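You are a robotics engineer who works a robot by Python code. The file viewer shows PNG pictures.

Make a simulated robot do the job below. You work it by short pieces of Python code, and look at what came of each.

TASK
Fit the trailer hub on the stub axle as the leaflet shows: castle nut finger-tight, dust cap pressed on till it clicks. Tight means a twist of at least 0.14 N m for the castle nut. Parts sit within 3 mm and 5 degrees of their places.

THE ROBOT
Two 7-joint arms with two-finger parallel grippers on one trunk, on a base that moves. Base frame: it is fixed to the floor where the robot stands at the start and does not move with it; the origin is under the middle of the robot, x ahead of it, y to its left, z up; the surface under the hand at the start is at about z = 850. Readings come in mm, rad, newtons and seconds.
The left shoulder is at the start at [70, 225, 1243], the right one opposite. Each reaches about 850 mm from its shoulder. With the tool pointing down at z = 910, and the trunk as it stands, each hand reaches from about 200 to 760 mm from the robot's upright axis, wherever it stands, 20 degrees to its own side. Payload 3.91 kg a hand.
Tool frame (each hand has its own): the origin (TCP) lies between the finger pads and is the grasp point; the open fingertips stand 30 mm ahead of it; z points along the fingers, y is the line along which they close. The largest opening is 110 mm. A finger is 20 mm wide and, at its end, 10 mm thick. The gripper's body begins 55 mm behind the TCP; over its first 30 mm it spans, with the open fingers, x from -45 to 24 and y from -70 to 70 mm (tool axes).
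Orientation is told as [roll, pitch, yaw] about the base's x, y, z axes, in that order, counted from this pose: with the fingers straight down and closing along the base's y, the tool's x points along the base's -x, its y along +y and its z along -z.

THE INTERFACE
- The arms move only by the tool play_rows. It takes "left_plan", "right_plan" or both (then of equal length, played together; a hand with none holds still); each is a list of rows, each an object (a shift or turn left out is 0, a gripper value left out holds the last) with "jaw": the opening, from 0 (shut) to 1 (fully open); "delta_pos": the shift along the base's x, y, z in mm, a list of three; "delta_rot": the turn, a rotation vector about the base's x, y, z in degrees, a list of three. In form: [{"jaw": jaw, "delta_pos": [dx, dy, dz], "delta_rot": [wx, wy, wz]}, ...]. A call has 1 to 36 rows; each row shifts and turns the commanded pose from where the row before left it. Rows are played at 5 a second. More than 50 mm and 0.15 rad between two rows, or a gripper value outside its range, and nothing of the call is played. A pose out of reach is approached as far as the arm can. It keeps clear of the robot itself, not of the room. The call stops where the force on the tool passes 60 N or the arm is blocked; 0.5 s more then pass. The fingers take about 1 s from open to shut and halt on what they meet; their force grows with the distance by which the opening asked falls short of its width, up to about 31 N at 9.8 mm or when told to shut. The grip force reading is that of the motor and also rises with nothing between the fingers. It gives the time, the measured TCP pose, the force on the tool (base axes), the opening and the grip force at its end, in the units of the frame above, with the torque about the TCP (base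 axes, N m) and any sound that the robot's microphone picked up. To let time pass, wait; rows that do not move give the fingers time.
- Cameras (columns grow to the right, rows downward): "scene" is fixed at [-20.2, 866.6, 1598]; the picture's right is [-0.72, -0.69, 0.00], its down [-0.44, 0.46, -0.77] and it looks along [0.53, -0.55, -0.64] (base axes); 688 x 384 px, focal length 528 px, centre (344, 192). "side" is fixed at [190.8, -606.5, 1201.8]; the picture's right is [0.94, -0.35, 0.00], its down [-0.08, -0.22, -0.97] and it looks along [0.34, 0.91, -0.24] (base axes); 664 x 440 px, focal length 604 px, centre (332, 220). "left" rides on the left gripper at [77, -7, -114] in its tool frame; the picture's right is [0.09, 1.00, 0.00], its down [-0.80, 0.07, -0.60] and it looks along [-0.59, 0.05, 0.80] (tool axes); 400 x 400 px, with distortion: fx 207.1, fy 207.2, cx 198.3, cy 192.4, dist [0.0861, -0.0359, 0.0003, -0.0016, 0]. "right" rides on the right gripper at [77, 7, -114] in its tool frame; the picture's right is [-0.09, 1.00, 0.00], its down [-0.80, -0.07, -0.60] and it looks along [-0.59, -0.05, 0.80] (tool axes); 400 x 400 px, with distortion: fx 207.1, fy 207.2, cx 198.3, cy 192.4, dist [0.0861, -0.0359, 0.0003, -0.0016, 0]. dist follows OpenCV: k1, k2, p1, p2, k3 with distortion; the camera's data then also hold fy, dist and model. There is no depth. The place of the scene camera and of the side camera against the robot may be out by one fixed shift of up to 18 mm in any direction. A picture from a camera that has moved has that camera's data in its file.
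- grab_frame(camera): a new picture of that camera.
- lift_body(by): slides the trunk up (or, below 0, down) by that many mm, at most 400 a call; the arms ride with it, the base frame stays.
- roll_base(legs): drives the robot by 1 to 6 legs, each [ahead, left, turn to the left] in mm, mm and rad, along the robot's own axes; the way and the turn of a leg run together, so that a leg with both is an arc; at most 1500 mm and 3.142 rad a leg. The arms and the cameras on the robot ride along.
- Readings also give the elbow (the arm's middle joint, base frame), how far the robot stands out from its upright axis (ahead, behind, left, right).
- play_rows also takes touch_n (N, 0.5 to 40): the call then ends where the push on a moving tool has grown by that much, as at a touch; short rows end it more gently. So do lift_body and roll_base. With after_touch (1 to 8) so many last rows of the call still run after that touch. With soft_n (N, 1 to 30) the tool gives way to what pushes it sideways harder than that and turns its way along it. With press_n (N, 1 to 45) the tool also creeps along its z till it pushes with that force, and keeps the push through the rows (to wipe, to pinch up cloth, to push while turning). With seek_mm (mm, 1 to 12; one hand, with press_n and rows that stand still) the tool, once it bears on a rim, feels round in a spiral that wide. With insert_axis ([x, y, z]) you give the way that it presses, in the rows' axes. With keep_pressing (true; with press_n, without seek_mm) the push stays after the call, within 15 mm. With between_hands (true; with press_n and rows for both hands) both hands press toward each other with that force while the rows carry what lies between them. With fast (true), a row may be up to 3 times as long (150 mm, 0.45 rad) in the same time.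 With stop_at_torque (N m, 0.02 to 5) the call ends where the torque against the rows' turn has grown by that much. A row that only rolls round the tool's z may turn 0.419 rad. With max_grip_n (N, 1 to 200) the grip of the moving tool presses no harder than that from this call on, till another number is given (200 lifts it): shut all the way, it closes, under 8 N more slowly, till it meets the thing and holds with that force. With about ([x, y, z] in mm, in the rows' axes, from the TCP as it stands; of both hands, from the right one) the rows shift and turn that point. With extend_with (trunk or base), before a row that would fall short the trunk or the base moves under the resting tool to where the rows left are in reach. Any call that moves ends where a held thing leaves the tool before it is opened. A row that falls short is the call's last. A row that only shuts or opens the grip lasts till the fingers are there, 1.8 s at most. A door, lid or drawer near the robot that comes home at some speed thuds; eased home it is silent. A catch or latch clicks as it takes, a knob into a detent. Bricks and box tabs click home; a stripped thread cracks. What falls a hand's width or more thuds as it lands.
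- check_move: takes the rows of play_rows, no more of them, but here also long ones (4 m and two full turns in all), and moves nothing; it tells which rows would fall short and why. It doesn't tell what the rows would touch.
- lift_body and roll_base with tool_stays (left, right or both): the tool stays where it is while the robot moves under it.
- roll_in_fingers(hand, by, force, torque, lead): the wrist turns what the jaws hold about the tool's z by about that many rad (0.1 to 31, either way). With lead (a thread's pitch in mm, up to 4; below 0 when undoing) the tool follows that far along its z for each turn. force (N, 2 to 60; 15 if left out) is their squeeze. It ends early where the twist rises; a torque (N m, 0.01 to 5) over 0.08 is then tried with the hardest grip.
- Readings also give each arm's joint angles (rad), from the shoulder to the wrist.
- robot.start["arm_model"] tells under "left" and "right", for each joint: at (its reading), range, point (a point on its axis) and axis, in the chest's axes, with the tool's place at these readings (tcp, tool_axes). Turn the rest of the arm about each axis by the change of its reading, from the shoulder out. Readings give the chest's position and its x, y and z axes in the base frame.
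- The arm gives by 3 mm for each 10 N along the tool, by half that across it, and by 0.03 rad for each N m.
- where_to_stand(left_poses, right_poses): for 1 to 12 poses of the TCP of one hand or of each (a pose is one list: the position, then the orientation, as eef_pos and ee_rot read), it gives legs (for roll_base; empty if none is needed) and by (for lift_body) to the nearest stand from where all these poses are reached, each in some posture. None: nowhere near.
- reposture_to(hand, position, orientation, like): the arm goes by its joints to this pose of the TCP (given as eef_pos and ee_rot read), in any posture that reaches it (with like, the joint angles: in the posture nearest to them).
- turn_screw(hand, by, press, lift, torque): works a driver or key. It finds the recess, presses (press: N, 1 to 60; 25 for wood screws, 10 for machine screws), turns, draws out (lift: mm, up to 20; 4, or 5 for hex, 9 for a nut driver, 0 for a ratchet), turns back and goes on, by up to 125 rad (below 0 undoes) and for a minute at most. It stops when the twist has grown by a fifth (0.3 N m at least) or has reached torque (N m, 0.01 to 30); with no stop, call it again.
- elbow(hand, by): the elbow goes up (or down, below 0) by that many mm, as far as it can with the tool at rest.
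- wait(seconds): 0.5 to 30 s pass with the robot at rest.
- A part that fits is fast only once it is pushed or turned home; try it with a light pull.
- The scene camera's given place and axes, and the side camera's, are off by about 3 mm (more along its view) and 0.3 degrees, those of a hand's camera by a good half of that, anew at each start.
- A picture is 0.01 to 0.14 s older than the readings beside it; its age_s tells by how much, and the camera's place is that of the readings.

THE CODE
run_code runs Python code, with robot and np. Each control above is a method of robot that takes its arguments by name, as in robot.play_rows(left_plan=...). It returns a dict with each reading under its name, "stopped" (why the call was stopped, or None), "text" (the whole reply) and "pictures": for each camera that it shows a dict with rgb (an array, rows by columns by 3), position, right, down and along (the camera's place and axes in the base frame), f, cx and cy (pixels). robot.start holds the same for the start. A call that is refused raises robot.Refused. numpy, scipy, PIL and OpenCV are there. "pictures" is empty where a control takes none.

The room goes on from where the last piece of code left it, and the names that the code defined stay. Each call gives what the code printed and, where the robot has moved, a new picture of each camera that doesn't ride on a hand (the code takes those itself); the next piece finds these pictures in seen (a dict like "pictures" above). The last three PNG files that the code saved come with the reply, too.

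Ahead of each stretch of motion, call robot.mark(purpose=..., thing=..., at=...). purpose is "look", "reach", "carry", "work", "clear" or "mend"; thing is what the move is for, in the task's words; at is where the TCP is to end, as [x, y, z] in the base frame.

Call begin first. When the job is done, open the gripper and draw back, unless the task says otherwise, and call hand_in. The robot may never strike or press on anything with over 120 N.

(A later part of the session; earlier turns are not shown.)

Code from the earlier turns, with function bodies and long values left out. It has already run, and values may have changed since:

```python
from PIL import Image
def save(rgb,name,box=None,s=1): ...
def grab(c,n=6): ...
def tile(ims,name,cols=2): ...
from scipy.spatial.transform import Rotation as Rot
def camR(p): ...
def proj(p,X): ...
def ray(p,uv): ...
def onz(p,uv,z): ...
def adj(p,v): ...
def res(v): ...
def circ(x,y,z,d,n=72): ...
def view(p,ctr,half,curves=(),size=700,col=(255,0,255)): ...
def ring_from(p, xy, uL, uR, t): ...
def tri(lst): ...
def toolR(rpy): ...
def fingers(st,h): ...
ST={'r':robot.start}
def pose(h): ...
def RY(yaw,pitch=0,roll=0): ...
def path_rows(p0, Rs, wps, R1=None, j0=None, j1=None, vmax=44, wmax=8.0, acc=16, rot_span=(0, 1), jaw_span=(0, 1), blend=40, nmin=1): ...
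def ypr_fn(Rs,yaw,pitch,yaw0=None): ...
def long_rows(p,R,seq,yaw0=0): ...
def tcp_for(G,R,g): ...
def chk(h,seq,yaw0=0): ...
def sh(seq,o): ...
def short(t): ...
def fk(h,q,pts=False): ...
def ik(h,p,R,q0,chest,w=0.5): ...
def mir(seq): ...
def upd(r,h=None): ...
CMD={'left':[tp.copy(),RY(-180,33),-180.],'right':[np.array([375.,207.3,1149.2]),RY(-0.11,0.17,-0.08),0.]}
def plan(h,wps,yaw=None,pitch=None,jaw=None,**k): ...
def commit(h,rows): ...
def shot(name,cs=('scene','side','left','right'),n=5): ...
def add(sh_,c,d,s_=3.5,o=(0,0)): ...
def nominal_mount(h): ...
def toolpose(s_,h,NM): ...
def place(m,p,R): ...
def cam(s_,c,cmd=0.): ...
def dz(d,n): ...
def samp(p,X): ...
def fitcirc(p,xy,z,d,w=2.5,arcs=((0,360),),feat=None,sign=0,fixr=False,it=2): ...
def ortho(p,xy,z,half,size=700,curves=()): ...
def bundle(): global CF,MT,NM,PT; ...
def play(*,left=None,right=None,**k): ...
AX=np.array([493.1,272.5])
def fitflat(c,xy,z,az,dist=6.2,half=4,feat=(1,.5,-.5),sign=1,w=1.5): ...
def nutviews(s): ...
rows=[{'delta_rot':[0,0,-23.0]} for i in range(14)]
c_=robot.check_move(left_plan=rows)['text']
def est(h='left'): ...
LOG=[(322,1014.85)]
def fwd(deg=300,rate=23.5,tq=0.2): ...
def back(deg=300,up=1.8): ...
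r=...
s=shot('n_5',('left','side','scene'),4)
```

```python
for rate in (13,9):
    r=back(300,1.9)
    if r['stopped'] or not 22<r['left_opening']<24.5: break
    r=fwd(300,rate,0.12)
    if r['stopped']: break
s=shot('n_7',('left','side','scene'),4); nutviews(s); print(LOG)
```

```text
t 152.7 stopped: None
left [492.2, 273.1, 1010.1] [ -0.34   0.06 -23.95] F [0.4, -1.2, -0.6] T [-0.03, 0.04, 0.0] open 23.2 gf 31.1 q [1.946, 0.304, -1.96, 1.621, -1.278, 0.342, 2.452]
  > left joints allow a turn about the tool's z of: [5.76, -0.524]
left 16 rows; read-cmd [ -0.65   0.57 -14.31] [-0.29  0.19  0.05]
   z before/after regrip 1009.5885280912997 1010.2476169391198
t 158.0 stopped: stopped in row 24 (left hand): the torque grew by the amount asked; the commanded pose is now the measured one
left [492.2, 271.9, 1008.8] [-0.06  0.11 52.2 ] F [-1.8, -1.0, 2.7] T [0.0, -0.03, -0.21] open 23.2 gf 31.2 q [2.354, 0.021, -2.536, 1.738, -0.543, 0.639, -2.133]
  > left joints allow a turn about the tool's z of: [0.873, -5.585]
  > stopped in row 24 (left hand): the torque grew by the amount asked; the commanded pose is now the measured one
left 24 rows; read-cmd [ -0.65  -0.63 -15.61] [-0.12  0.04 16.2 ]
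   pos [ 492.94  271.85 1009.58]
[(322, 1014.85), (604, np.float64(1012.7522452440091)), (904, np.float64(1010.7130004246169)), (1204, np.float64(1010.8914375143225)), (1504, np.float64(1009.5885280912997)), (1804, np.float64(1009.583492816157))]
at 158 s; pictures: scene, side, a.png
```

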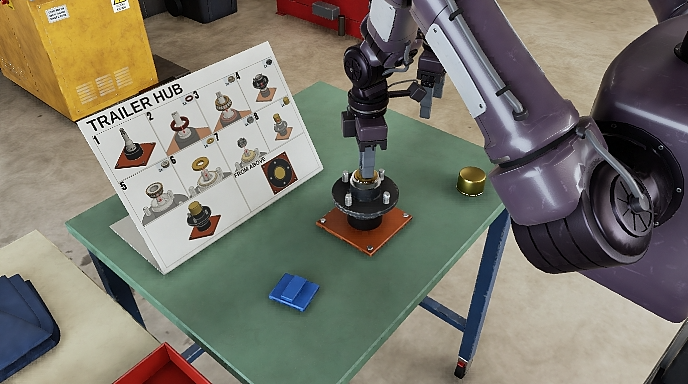

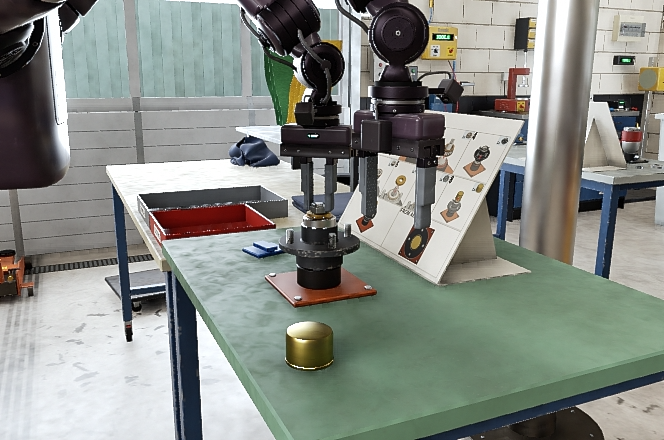

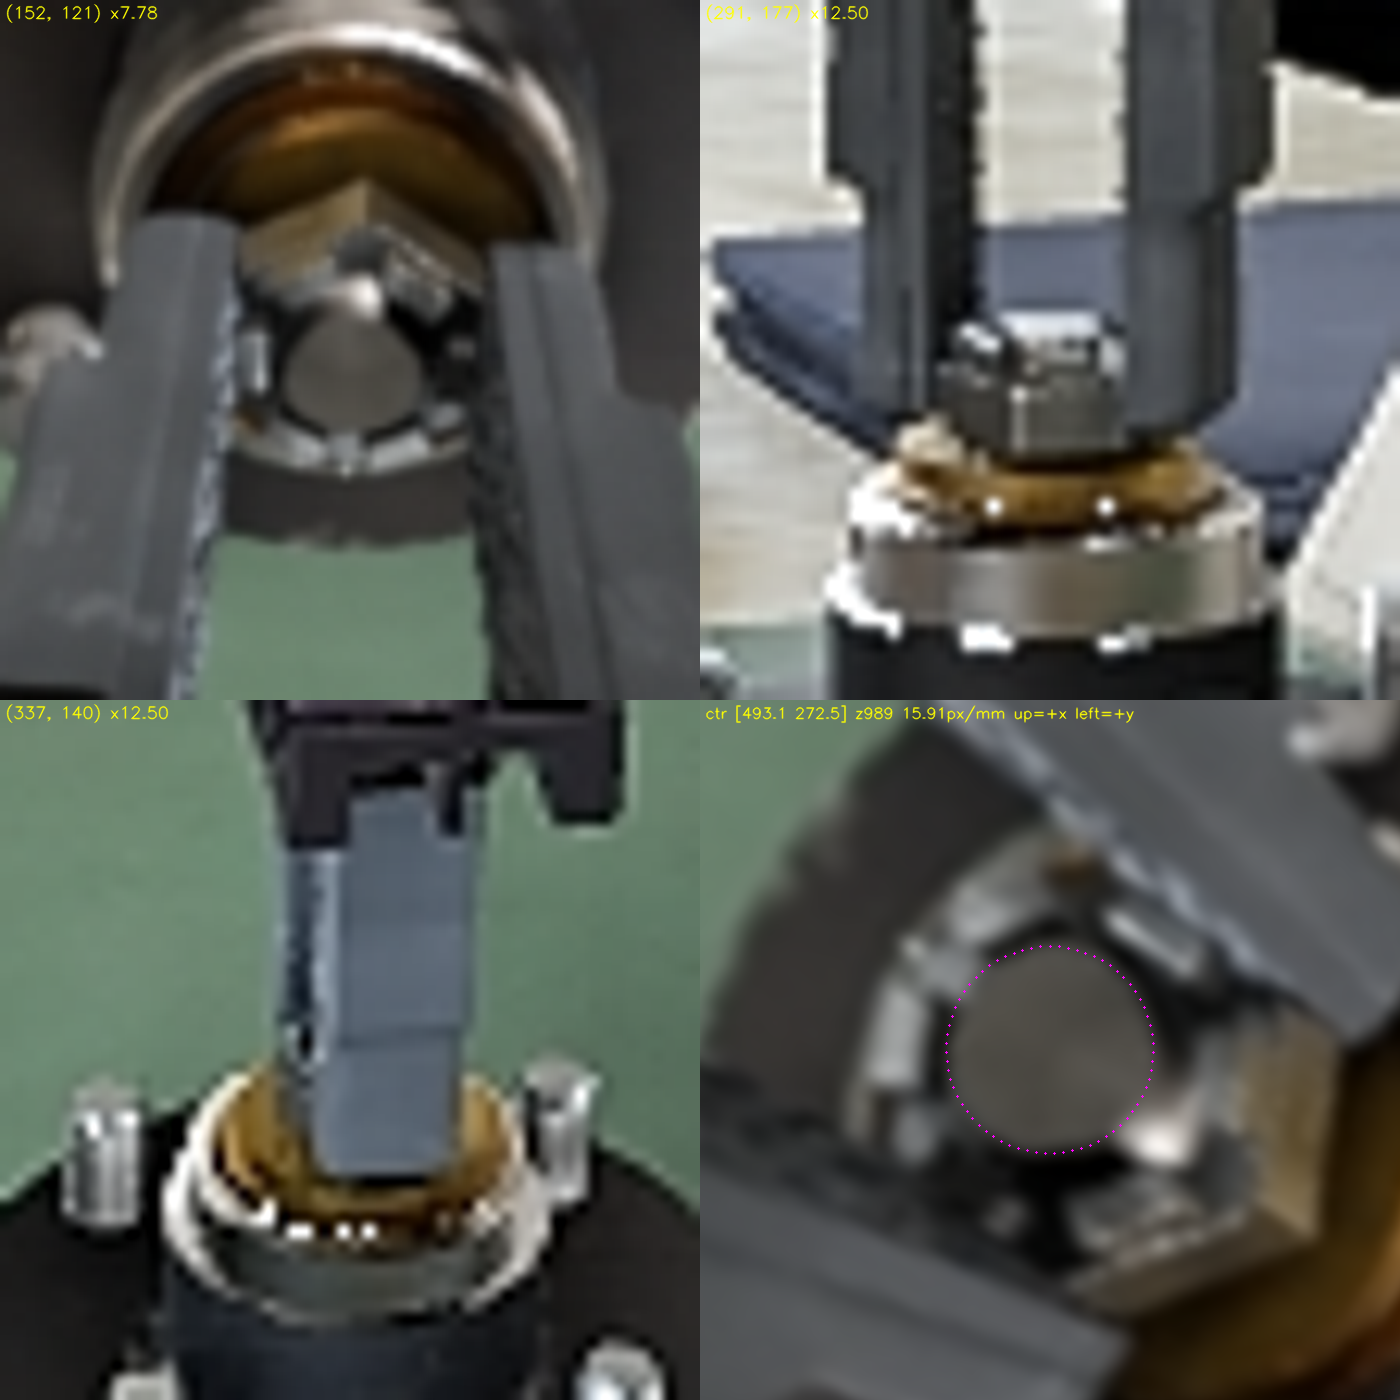

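```python
CMD['left']=[est(),toolR(ST['r']['left_ee_rot']),-307.8]
r=play(left=[{'delta_rot':[0,0,-1.0]} for i in range(14)]+[{},{},{}],stop_at_torque=0.45)
```

```text
t 162.3 stopped: None
left [492.3, 271.9, 1008.7] [-0.17  0.23 39.19] F [-3.1, -1.2, 0.9] T [-0.05, 0.02, 0.2] open 23.2 gf 31.0 q [2.21, 0.161, -2.327, 1.696, -0.862, 0.55, -2.532]
  > left joints allow a turn about the tool's z of: [0.524, -5.76]
left 17 rows; read-cmd [-0.64  0.05 -0.88] [-0.16  0.02  0.99]
at 162 s; pictures: scene, side
```

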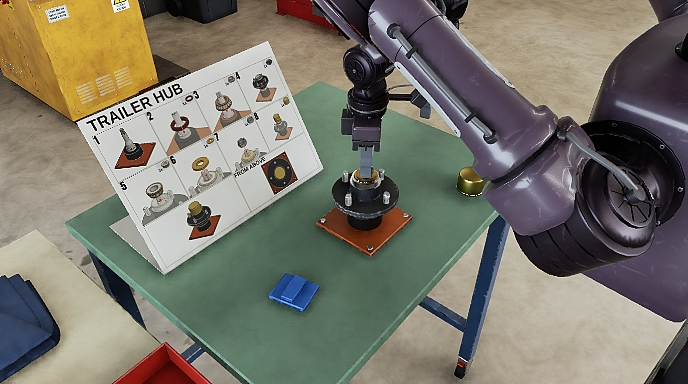

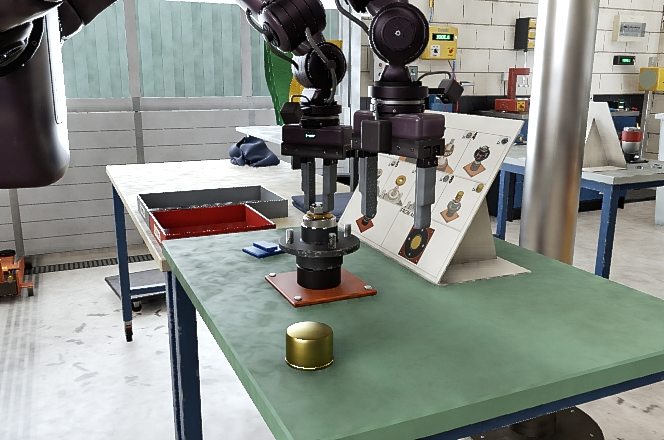

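```python
r=play(left=[{'delta_rot':[0,0,-1.5]} for i in range(6)]+[{},{},{},{}],stop_at_torque=0.15)
s=shot('n_8',('left','side','scene'),4); nutviews(s)
print(robot.grab_frame(camera='left').keys())
```

```text
t 163.2 stopped: stopped in row 2 (left hand): the torque grew by the amount asked; the commanded pose is now the measured one
left [492.7, 272.2, 1008.7] [ 0.17  0.4  38.73] F [-1.8, 0.5, 1.2] T [0.01, 0.04, -0.03] open 23.2 gf 30.6 q [2.21, 0.157, -2.328, 1.693, -0.86, 0.555, -2.543]
  > left joints allow a turn about the tool's z of: [0.524, -5.76]
  > stopped in row 2 (left hand): the torque grew by the amount asked; the commanded pose is now the measured one
left 10 rows; read-cmd [-0.24  0.35 -0.88] [0.03 0.37 9.53]
dict_keys(['stopped', 'text', 'taken', 'pictures'])
at 163 s; pictures: scene, side, a.png
```

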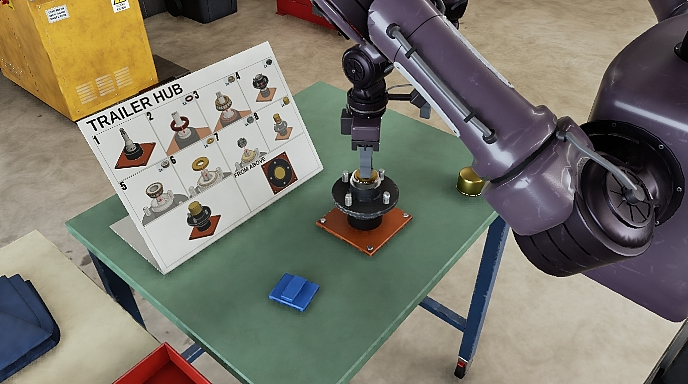

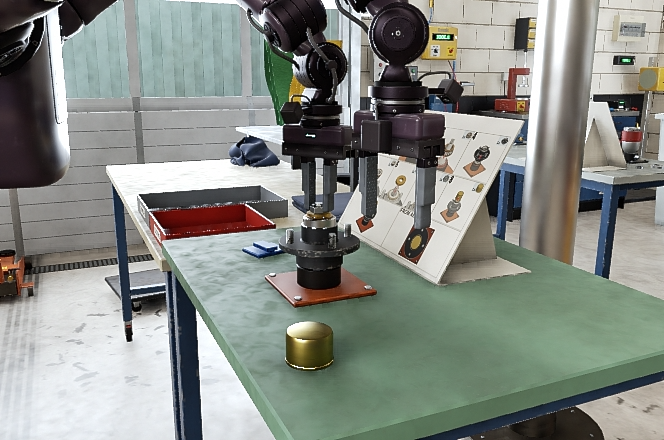

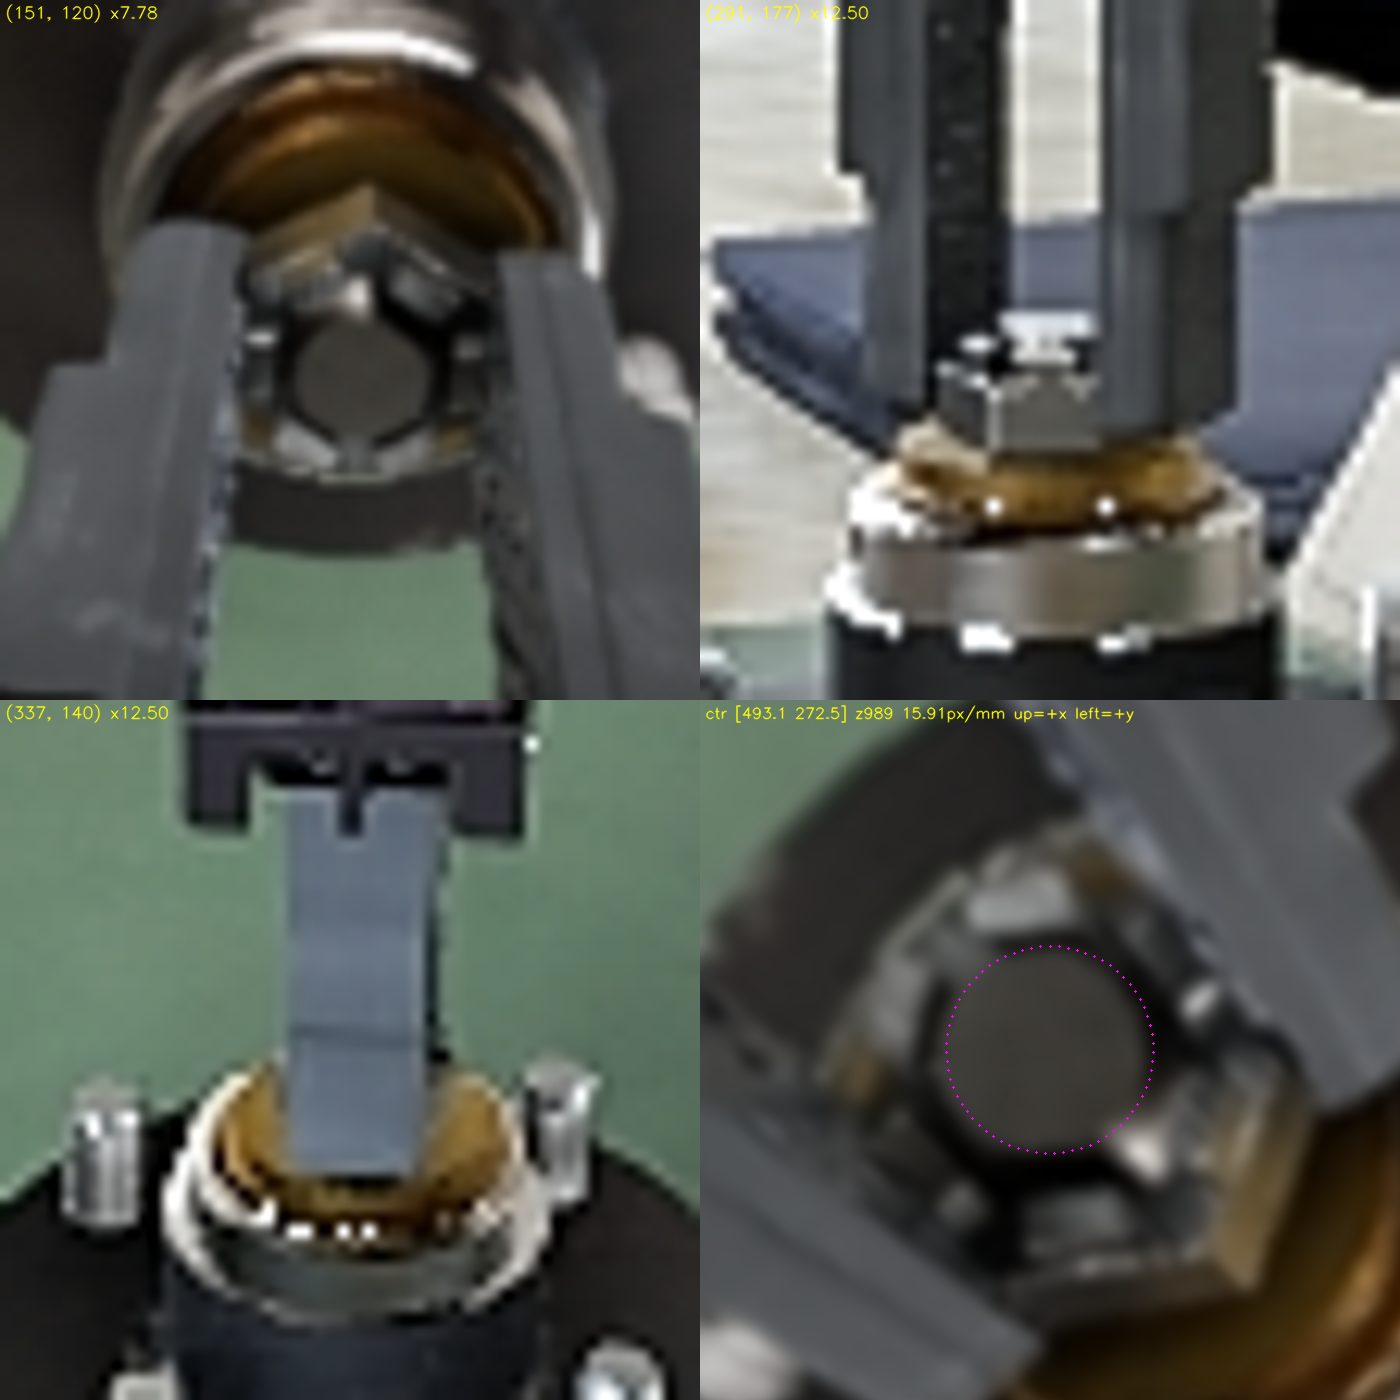

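```python
CMD['left']=[est(),toolR(ST['r']['left_ee_rot']),-321.3]
tl=np.array([430,500,1090.])
robot.mark(purpose='clear',thing='castle nut',at=tl.tolist())
r=play(left=[{'jaw':48/110}])
p=CMD['left'][0]
L=plan('left',[p+[0,0,60],tl],-295,0,blend=25,rot_span=(.2,1),vmax=40,acc=12)
tr=np.array([397.3,33.9,935.])
Rr=plan('right',[tr+[10,2,70],tr],-150,0,jaw=80,blend=50,nmin=len(L),acc=12)
c_=robot.check_move(left_plan=L,right_plan=Rr)['text'];print(c_)
if 'short' not in c_ and r['left_opening']>40:
    robot.mark(purpose='reach',thing='dust cap',at=[397.3,33.9,885])
    r=play(left=L,right=Rr+dz(0,1))
    s=shot('c_pre',('right','side','scene'),4)
    c=cam(s,'right'); p,R=c['tool']; K=PT['cap']; print(p)
    cv=[circ(K[0],K[1],887.5,56.5),circ(K[0],K[1],850,60)]
    f1,E1=fitcirc(c,K[:2],887,56.5,w=2,arcs=((140,280),),feat=(1,0,-1),sign=-1); f2,E2=fitcirc(c,K[:2],850,60,w=2,arcs=((-30,90),)); print(f1,f2)
    tile([view(c,K,80,cv),view(cam(s,'side'),K,60,cv),view(cam(s,'scene'),(*AX,965),45),ortho(c,K,887,45,curves=[E1])],'a.png')
```

```text
t 164.0 stopped: None
left [492.7, 272.3, 1008.5] [ 0.17  0.4  38.73] F [0.3, -0.2, -0.2] T [-0.03, 0.01, 0.02] open 47.9 gf 0.0 q [2.211, 0.157, -2.328, 1.695, -0.86, 0.555, -2.541]
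  > left joints allow a turn about the tool's z of: [0.524, -5.76]
left 1 rows; read-cmd [-0.5  -0.64 -1.1 ] [0. 0. 0.]
every row is in reach
t 167.3 stopped: None
left [427.8, 498.9, 1088.7] [-0.46 -0.06 64.86] F [0.1, 0.3, 0.3] T [0.0, 0.01, -0.01] open 47.9 gf 0.0 q [2.538, 0.916, -2.395, 2.035, -1.335, 0.471, -2.635]
right [393.9, 32.4, 938.4] [  -0.4     0.23 -150.  ] F [-0.5, 0.8, 0.1] T [-0.02, -0.01, 0.02] open 79.7 gf 0.0 q [1.986, 0.784, -2.217, 2.122, -1.122, 0.072, -0.834]
  > left joints allow a turn about the tool's z of: [0.349, -5.585]
  > right joints allow a turn about the tool's z of: [3.84, -2.269]
left 11 rows; read-cmd [-2.2 -1.1 -1.3] [-0.14 -0.44 -0.14]
right 11 rows; read-cmd [-3.4 -1.5  3.4] [0.46 0.   0.  ]
[395.04  32.16 938.04]
[397.9   33.95  56.42   0.25] [397.73  33.35  57.19   0.21]
at 167 s; pictures: scene, side, a.png
```

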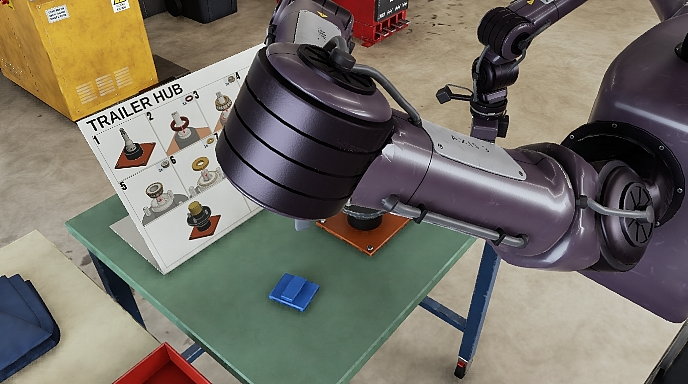

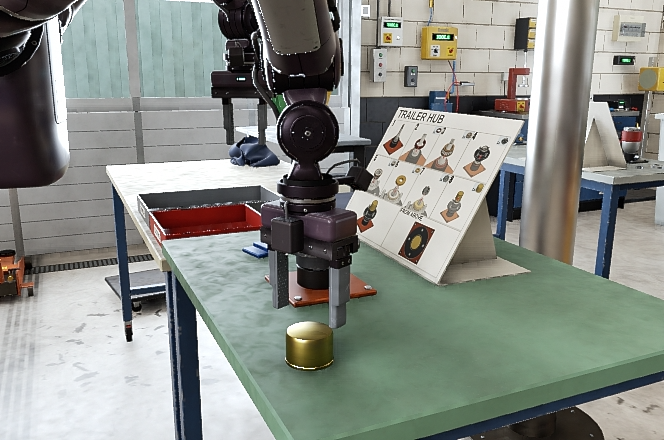

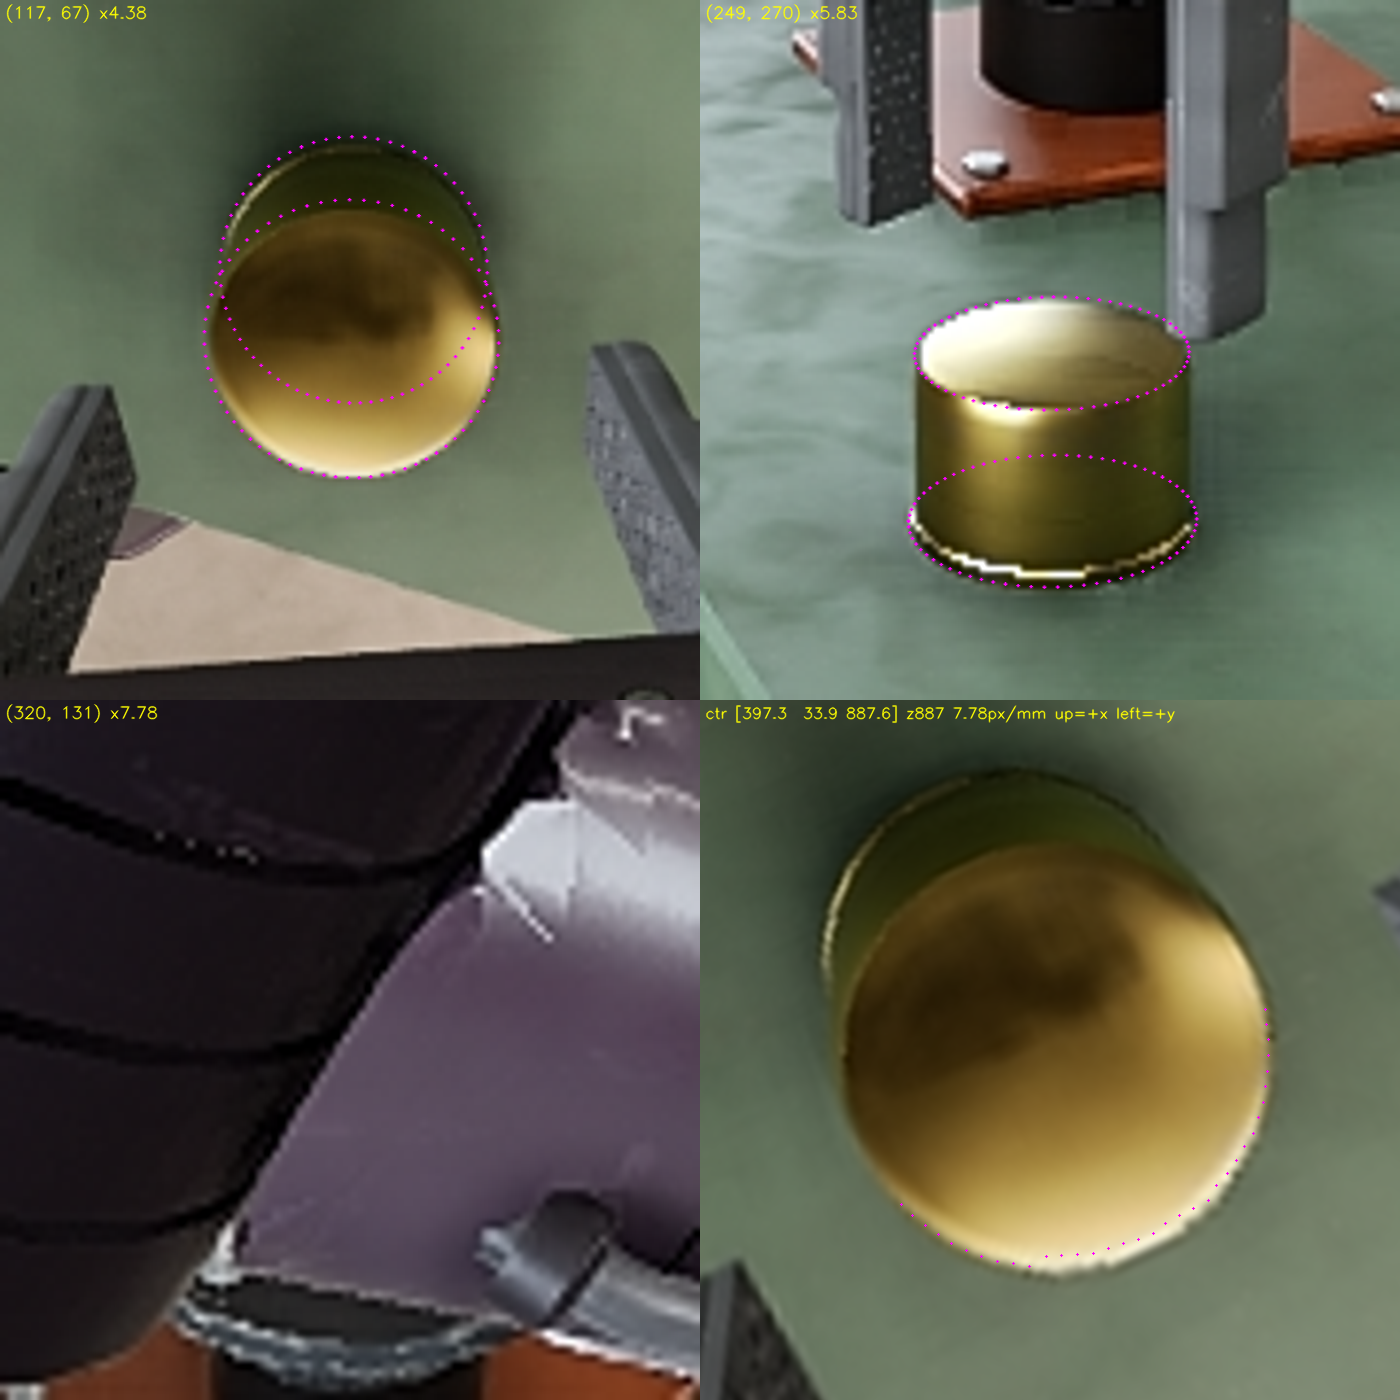

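```python
CMD['right'][0]=np.array([395.4,32.5,937.6]); CMD['right'][1]=Rot.from_rotvec(np.radians([.3,-.15,0])).as_matrix()@CMD['right'][1]
r=play(right=plan('right',[(396.9,33.6,915),(396.9,33.6,885.5)],-150,0,vmax=16,acc=8,blend=10)+[{'jaw':0}])
s=shot('c_grip',('right','side'),3); c0=cam(s,'right'); print(c0['tool'][0]); ZG=c0['tool'][0][2]
if 52<r['right_opening']<60:
    p=CMD['right'][0]; g=np.r_[AX,1036.]
    Rr=plan('right',[p+[5,15,135],g+[-20,-50,14],g],-135,0,blend=[80,35],vmax=38,acc=11,rot_span=(.1,.9))
    c_=robot.check_move(right_plan=Rr)['text'];print(c_)
    if 'short' not in c_:
        robot.mark(purpose='carry',thing='dust cap',at=g.tolist())
        r=play(right=Rr+dz(0,1))
        s=shot('c_over',('right','side','scene'),4)
        c=cam(s,'right'); p,R=c['tool']; print(p); zb=p[2]-ZG+850
        cv=[circ(*AX,zb+37.5,56),circ(*AX,zb,59),circ(*AX,965.5,52)]
        tile([view(c0,(198,150),80),view(c,(198,150),80,cv),view(cam(s,'side'),(*AX,990),38,cv),view(cam(s,'side'),(*AX,990),38)],'a.png')
```

```text
t 170.0 stopped: None
right [395.9, 33.8, 885.3] [  -0.11   -0.06 -150.06] F [-0.2, -0.4, -0.2] T [-0.01, -0.02, 0.0] open 57.8 gf 31.2 q [1.778, 0.771, -2.162, 2.037, -1.105, -0.063, -0.89]
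  > right joints allow a turn about the tool's z of: [4.014, -2.094]
right 6 rows; read-cmd [-1.   0.2 -0.2] [ 0.07  0.11 -0.06]
[396.12  33.86 885.36]
every row is in reach
t 173.8 stopped: None
right [490.5, 272.4, 1035.4] [   0.11    0.11 -134.93] F [0.8, 0.4, -0.4] T [-0.01, 0.0, 0.02] open 57.8 gf 30.4 q [2.025, -0.023, -1.993, 1.4, -1.216, 0.511, -0.939]
  > right joints allow a turn about the tool's z of: [4.014, -2.443]
right 14 rows; read-cmd [-2.6 -0.1 -0.6] [ 0.   -0.16  0.07]
[ 491.08  272.18 1035.87]
at 174 s; pictures: scene, side, a.png
```

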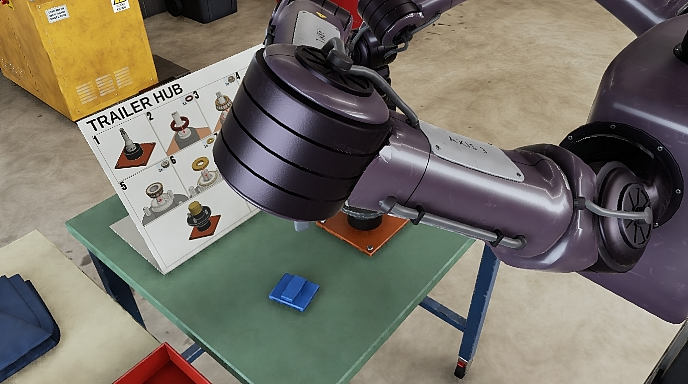

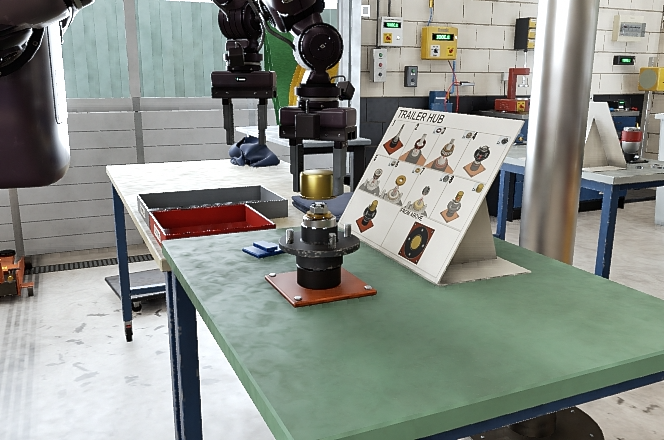

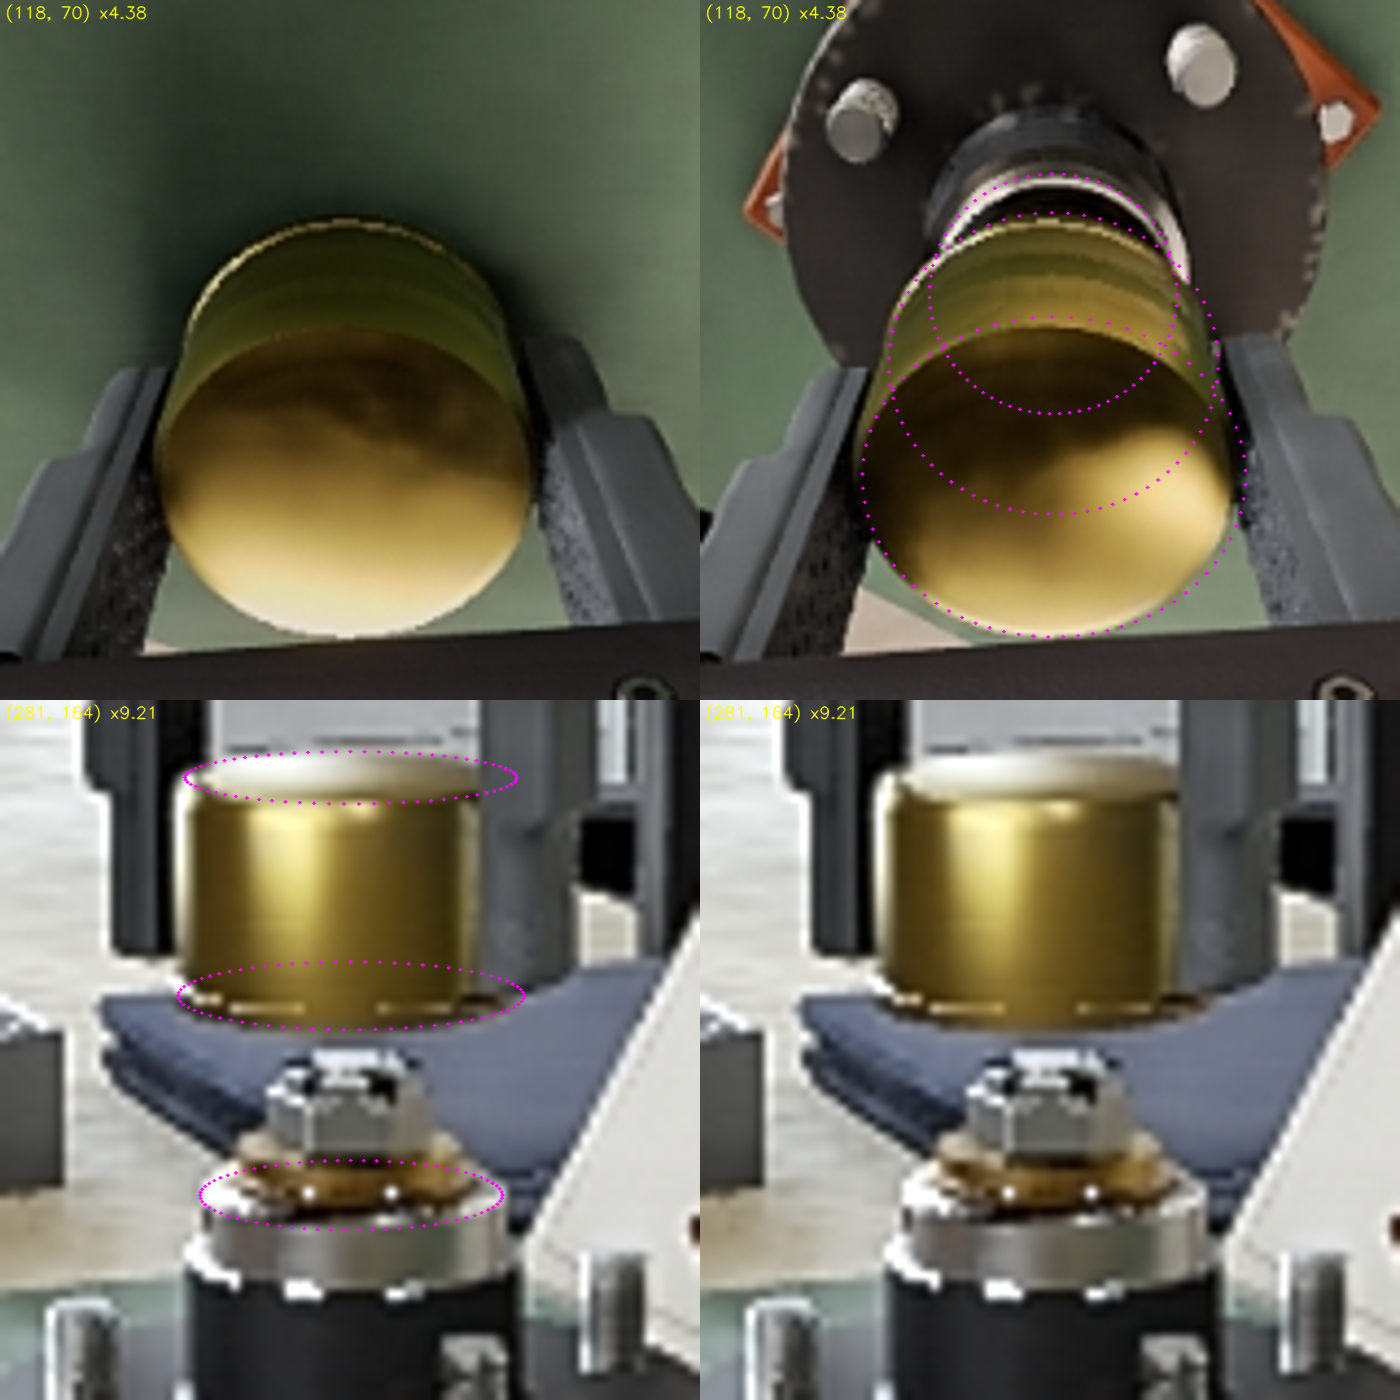

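```python
f1,E1=fitcirc(c,AX,927.5,130,arcs=((-50,10),(80,140)),feat=(0,1,0),sign=1); f2,E2=fitcirc(c,AX+[.8,-.8],965.5,52,w=1.5,arcs=((-30,100),),feat=(1,1,1),sign=-1,fixr=True); print(f1,f2)
p0=CMD['right'][0].copy(); d=np.array([2.3,-0.7,0]); g=p0+d+[0,0,-29]
robot.mark(purpose='carry',thing='dust cap',at=[493.4,271.6,1007])
r=play(right=plan('right',[p0+d+[0,0,-12],g],vmax=10,acc=6,blend=8)+dz(0,1))
s=shot('c_low',('right','side'),4)
c=cam(s,'right'); p,R=c['tool']; print(p); zb=p[2]-ZG+850
f1,E1=fitcirc(c,AX,927.5,130,arcs=((-50,-20),(110,140)),feat=(0,1,0),sign=1); print(f1)
f3,E3=fitcirc(c,p[:2],zb+1.5,58,w=1.5,arcs=((-15,105),),feat=(1,1,0),sign=-1); print(f3)
f4,E4=fitcirc(c,p[:2],zb+38,54,w=2,arcs=((0,90),(180,270))); print(f4)
tile([view(c,(198,140),110),view(cam(s,'side'),(*AX,975),30),ortho(c,p[:2],zb+1.5,45,curves=[E3]),ortho(c,p[:2],953,45,curves=[circ(p[0],p[1],953,58)])],'a.png')
```

```text
[492.4  270.43 130.94   0.13] [492.78 271.85  52.     0.12]
t 174.8 stopped: None
right [495.9, 270.6, 1006.0] [   0.11    0.23 -135.05] F [-0.9, 0.7, -0.8] T [-0.01, 0.0, -0.02] open 57.8 gf 31.1 q [1.967, -0.031, -2.023, 1.384, -1.18, 0.466, -0.939]
  > right joints allow a turn about the tool's z of: [4.014, -2.443]
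right 5 rows; read-cmd [ 0.5 -1.2 -1. ] [ 0.08 -0.24 -0.05]
[ 495.72  271.08 1006.13]
[492.83 271.04 130.48   0.16]
[496.03 271.21  60.41   0.08]
[496.68 272.07  54.44   0.08]
at 175 s; pictures: scene, side, a.png
```

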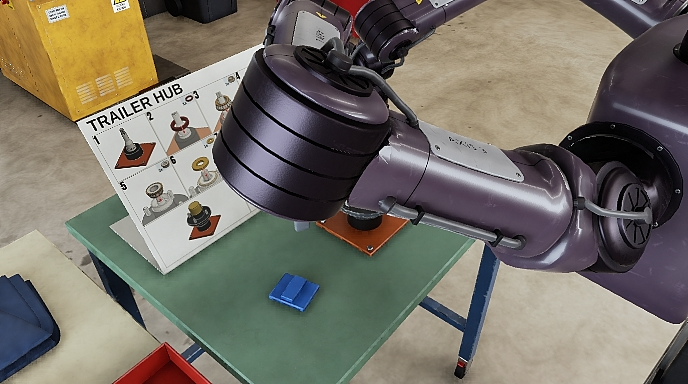

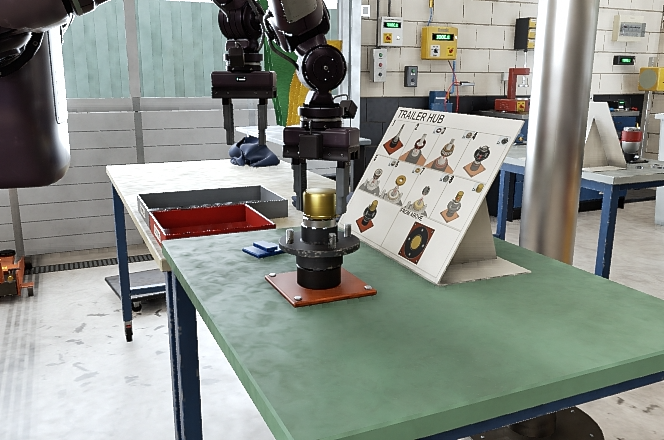

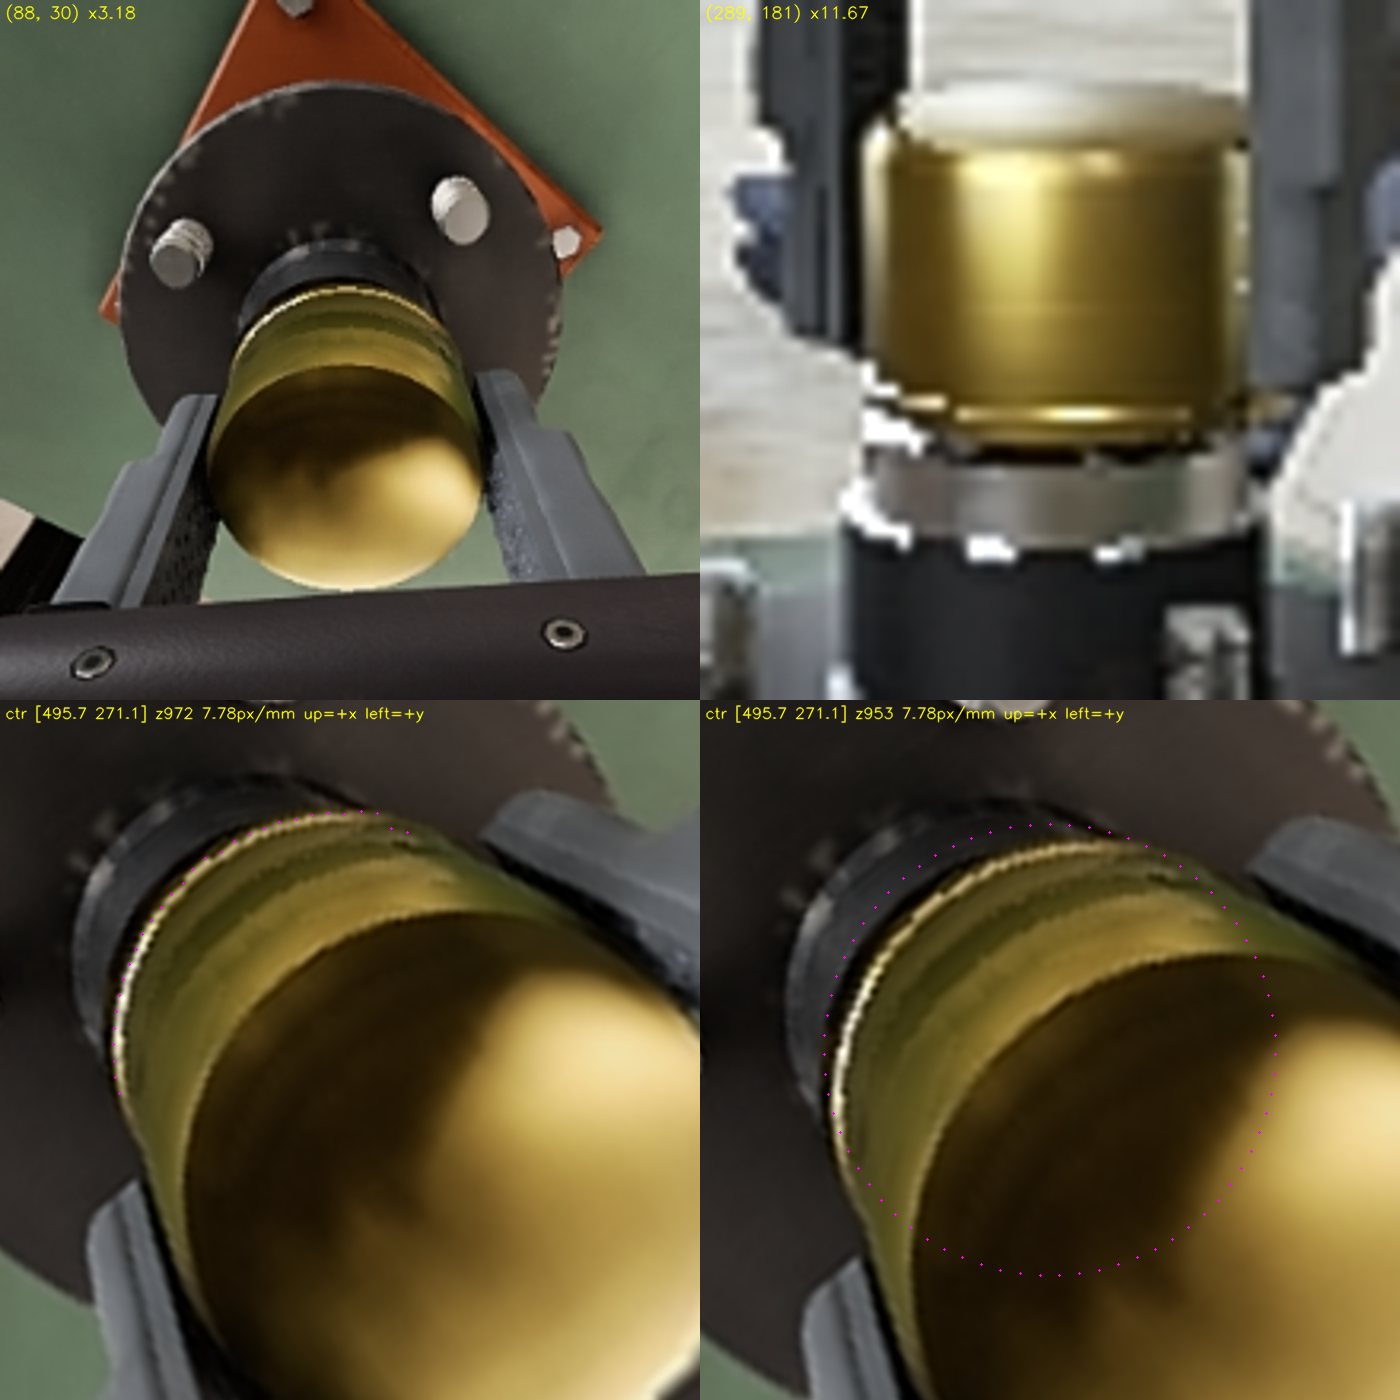

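```python
robot.mark(purpose='carry',thing='dust cap',at=[493.0,271.7,992])
r=play(right=[{'delta_pos':[-1.5,0.2,0]},{'delta_pos':[-1.0,0.1,-0.5]}]+dz(-1,4)+dz(-1.5,10),touch_n=5,soft_n=2)
s=shot('c_on',('right','side'),4)
c=cam(s,'right'); p,R=c['tool']; print(p); zb=p[2]-ZG+850; print('cap bottom',zb); CMD['right'][0]=p.copy()
f1,E1=fitcirc(c,AX,927.5,130,arcs=((-50,-20),(110,140)),feat=(0,1,0),sign=1); print(f1)
f3,E3=fitcirc(c,p[:2],zb+1.5,60,w=1.5,arcs=((-15,105),),feat=(1,1,0),sign=-1); print(f3)
tile([view(c,(198,140),110),view(cam(s,'side'),(*AX,975),30)],'a.png')
```

```text
t 178.2 stopped: stopped in row 15 (right hand): the force on the tool changed by as much as was asked; the commanded pose now lies on the row's line, as far along as the tool got
right [491.1, 271.6, 993.1] [   0.      0.   -135.05] F [-1.6, -1.4, 0.7] T [0.0, 0.08, 0.03] open 57.8 gf 30.7 q [1.941, -0.037, -2.032, 1.386, -1.166, 0.445, -0.93]
  > right joints allow a turn about the tool's z of: [4.014, -2.443]
  > stopped in row 15 (right hand): the force on the tool changed by as much as was asked; the commanded pose now lies on the row's line, as far along as the tool got
right 16 rows; read-cmd [-1.8 -0.5  5.6] [-0.   -0.   -0.05]
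[492.8  271.41 992.5 ]
cap bottom 957.1324550462739
[492.67 270.79 130.37   0.08]
[493.03 271.47  60.43   0.07]
at 178 s; pictures: scene, side, a.png
```

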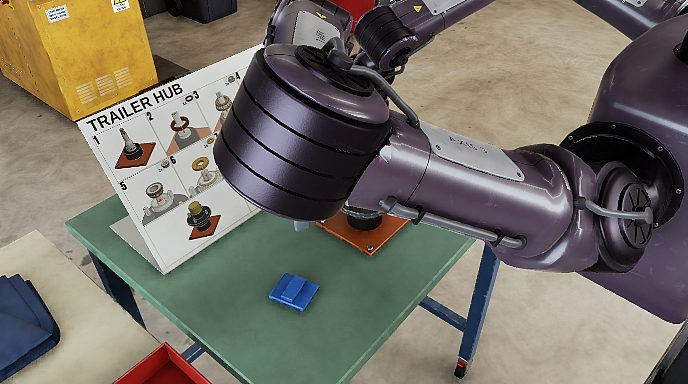

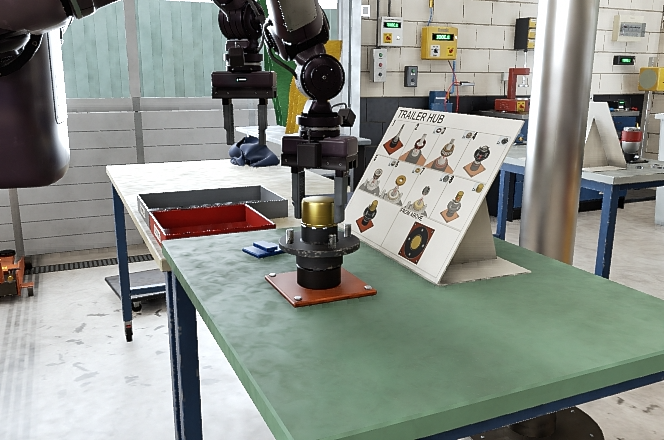

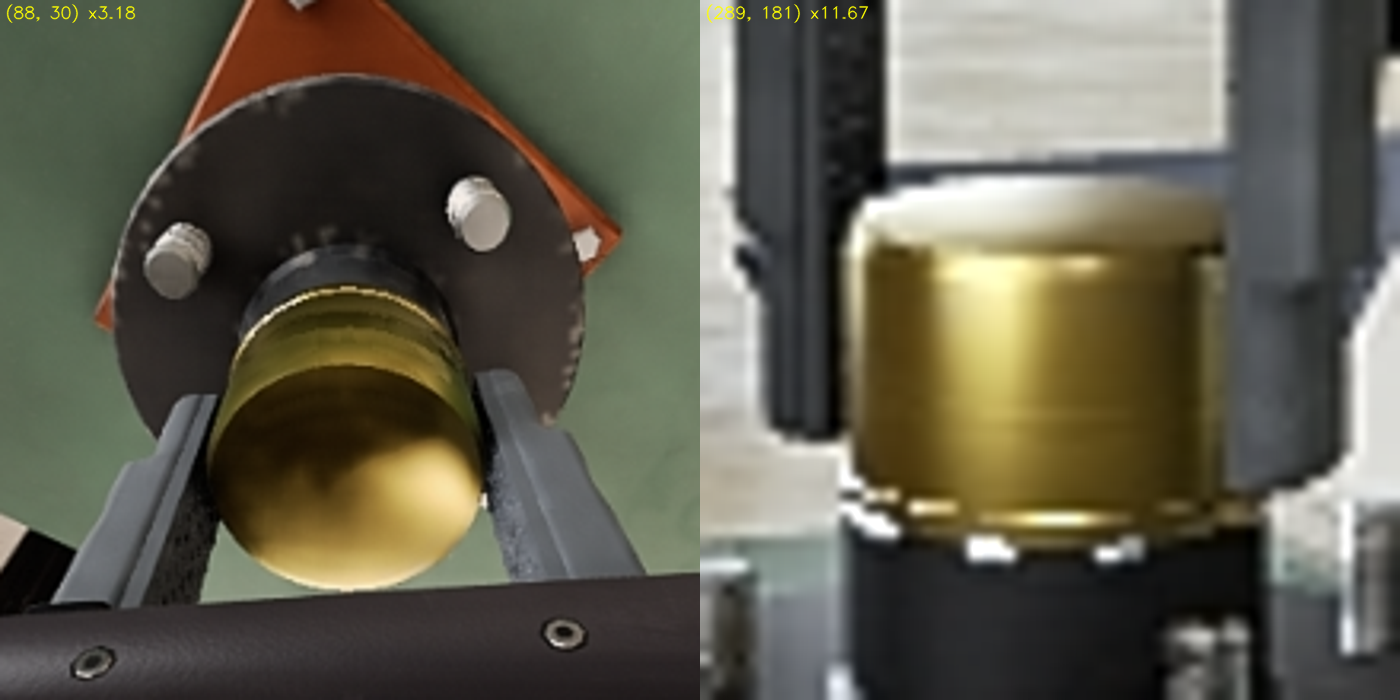

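```python
robot.mark(purpose='work',thing='dust cap',at=[492.8,271.5,990])
r=play(right=[{} for i in range(8)],press_n=30)
print(r['text'])
s=shot('c_press',('right','side'),4)
c=cam(s,'right'); p,R=c['tool']; print(p)
tile([view(c,(198,140),110),view(cam(s,'side'),(*AX,975),30)],'a.png')
```

```text
t 180.3 stopped: None
right [493.1, 271.8, 982.2] [   0.06    0.57 -135.1 ] F [-1.7, -3.0, 25.2] T [0.05, 0.06, -0.02] open 58.4 gf 31.3 q [1.916, -0.044, -2.042, 1.37, -1.148, 0.424, -0.932]
  > right joints allow a turn about the tool's z of: [4.014, -2.443]
  > heard: snap
right 8 rows; read-cmd [  0.3    0.39 -10.3 ] [ 0.36 -0.45 -0.1 ]
time: 180.3
left_eef_pos: [427.7, 499.5, 1089.0]
left_ee_rot: [-0.008, 0.0, 1.132]
left_force: [0.6, -0.2, 0.4]
left_mean force: [-0.18, 0.15, -0.21]
left_torque: [0.0, 0.01, 0.0]
left_opening: 47.9
left_grip_force: 0.0
left_joint angles: [2.532, 0.913, -2.396, 2.028, -1.333, 0.473, -2.637]
left_elbow: [193.3, 675.0, 1397.9]
right_eef_pos: [493.1, 271.8, 982.2]
right_ee_rot: [0.001, 0.01, -2.358]
right_force: [-1.7, -3.0, 25.2]
right_mean force: [-2.29, -3.12, 20.03]
right_torque: [0.05, 0.06, -0.02]
right_opening: 58.4
right_grip_force: 31.3
right_joint angles: [1.916, -0.044, -2.042, 1.37, -1.148, 0.424, -0.932]
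right_elbow: [352.4, 24.6, 1336.8]
right joints allow a turn about the tool's z of: [4.014, -2.443]
trunk travel left (down, up): [-739.0, 201.0]
robot x, y, heading: [-0.4, 220.2, -0.007]
stands out: [578.0, 265.0, 535.0, 286.0]
chest position: [0.8, 221.9, 1243.5]
chest axes: [[1.0, -0.002, -0.0012], [0.002, 1.0, -0.0008], [0.0012, 0.0008, 1.0]]
heard: snap
[493.25 272.09 982.28]
at 180 s; pictures: scene, side, a.png
```

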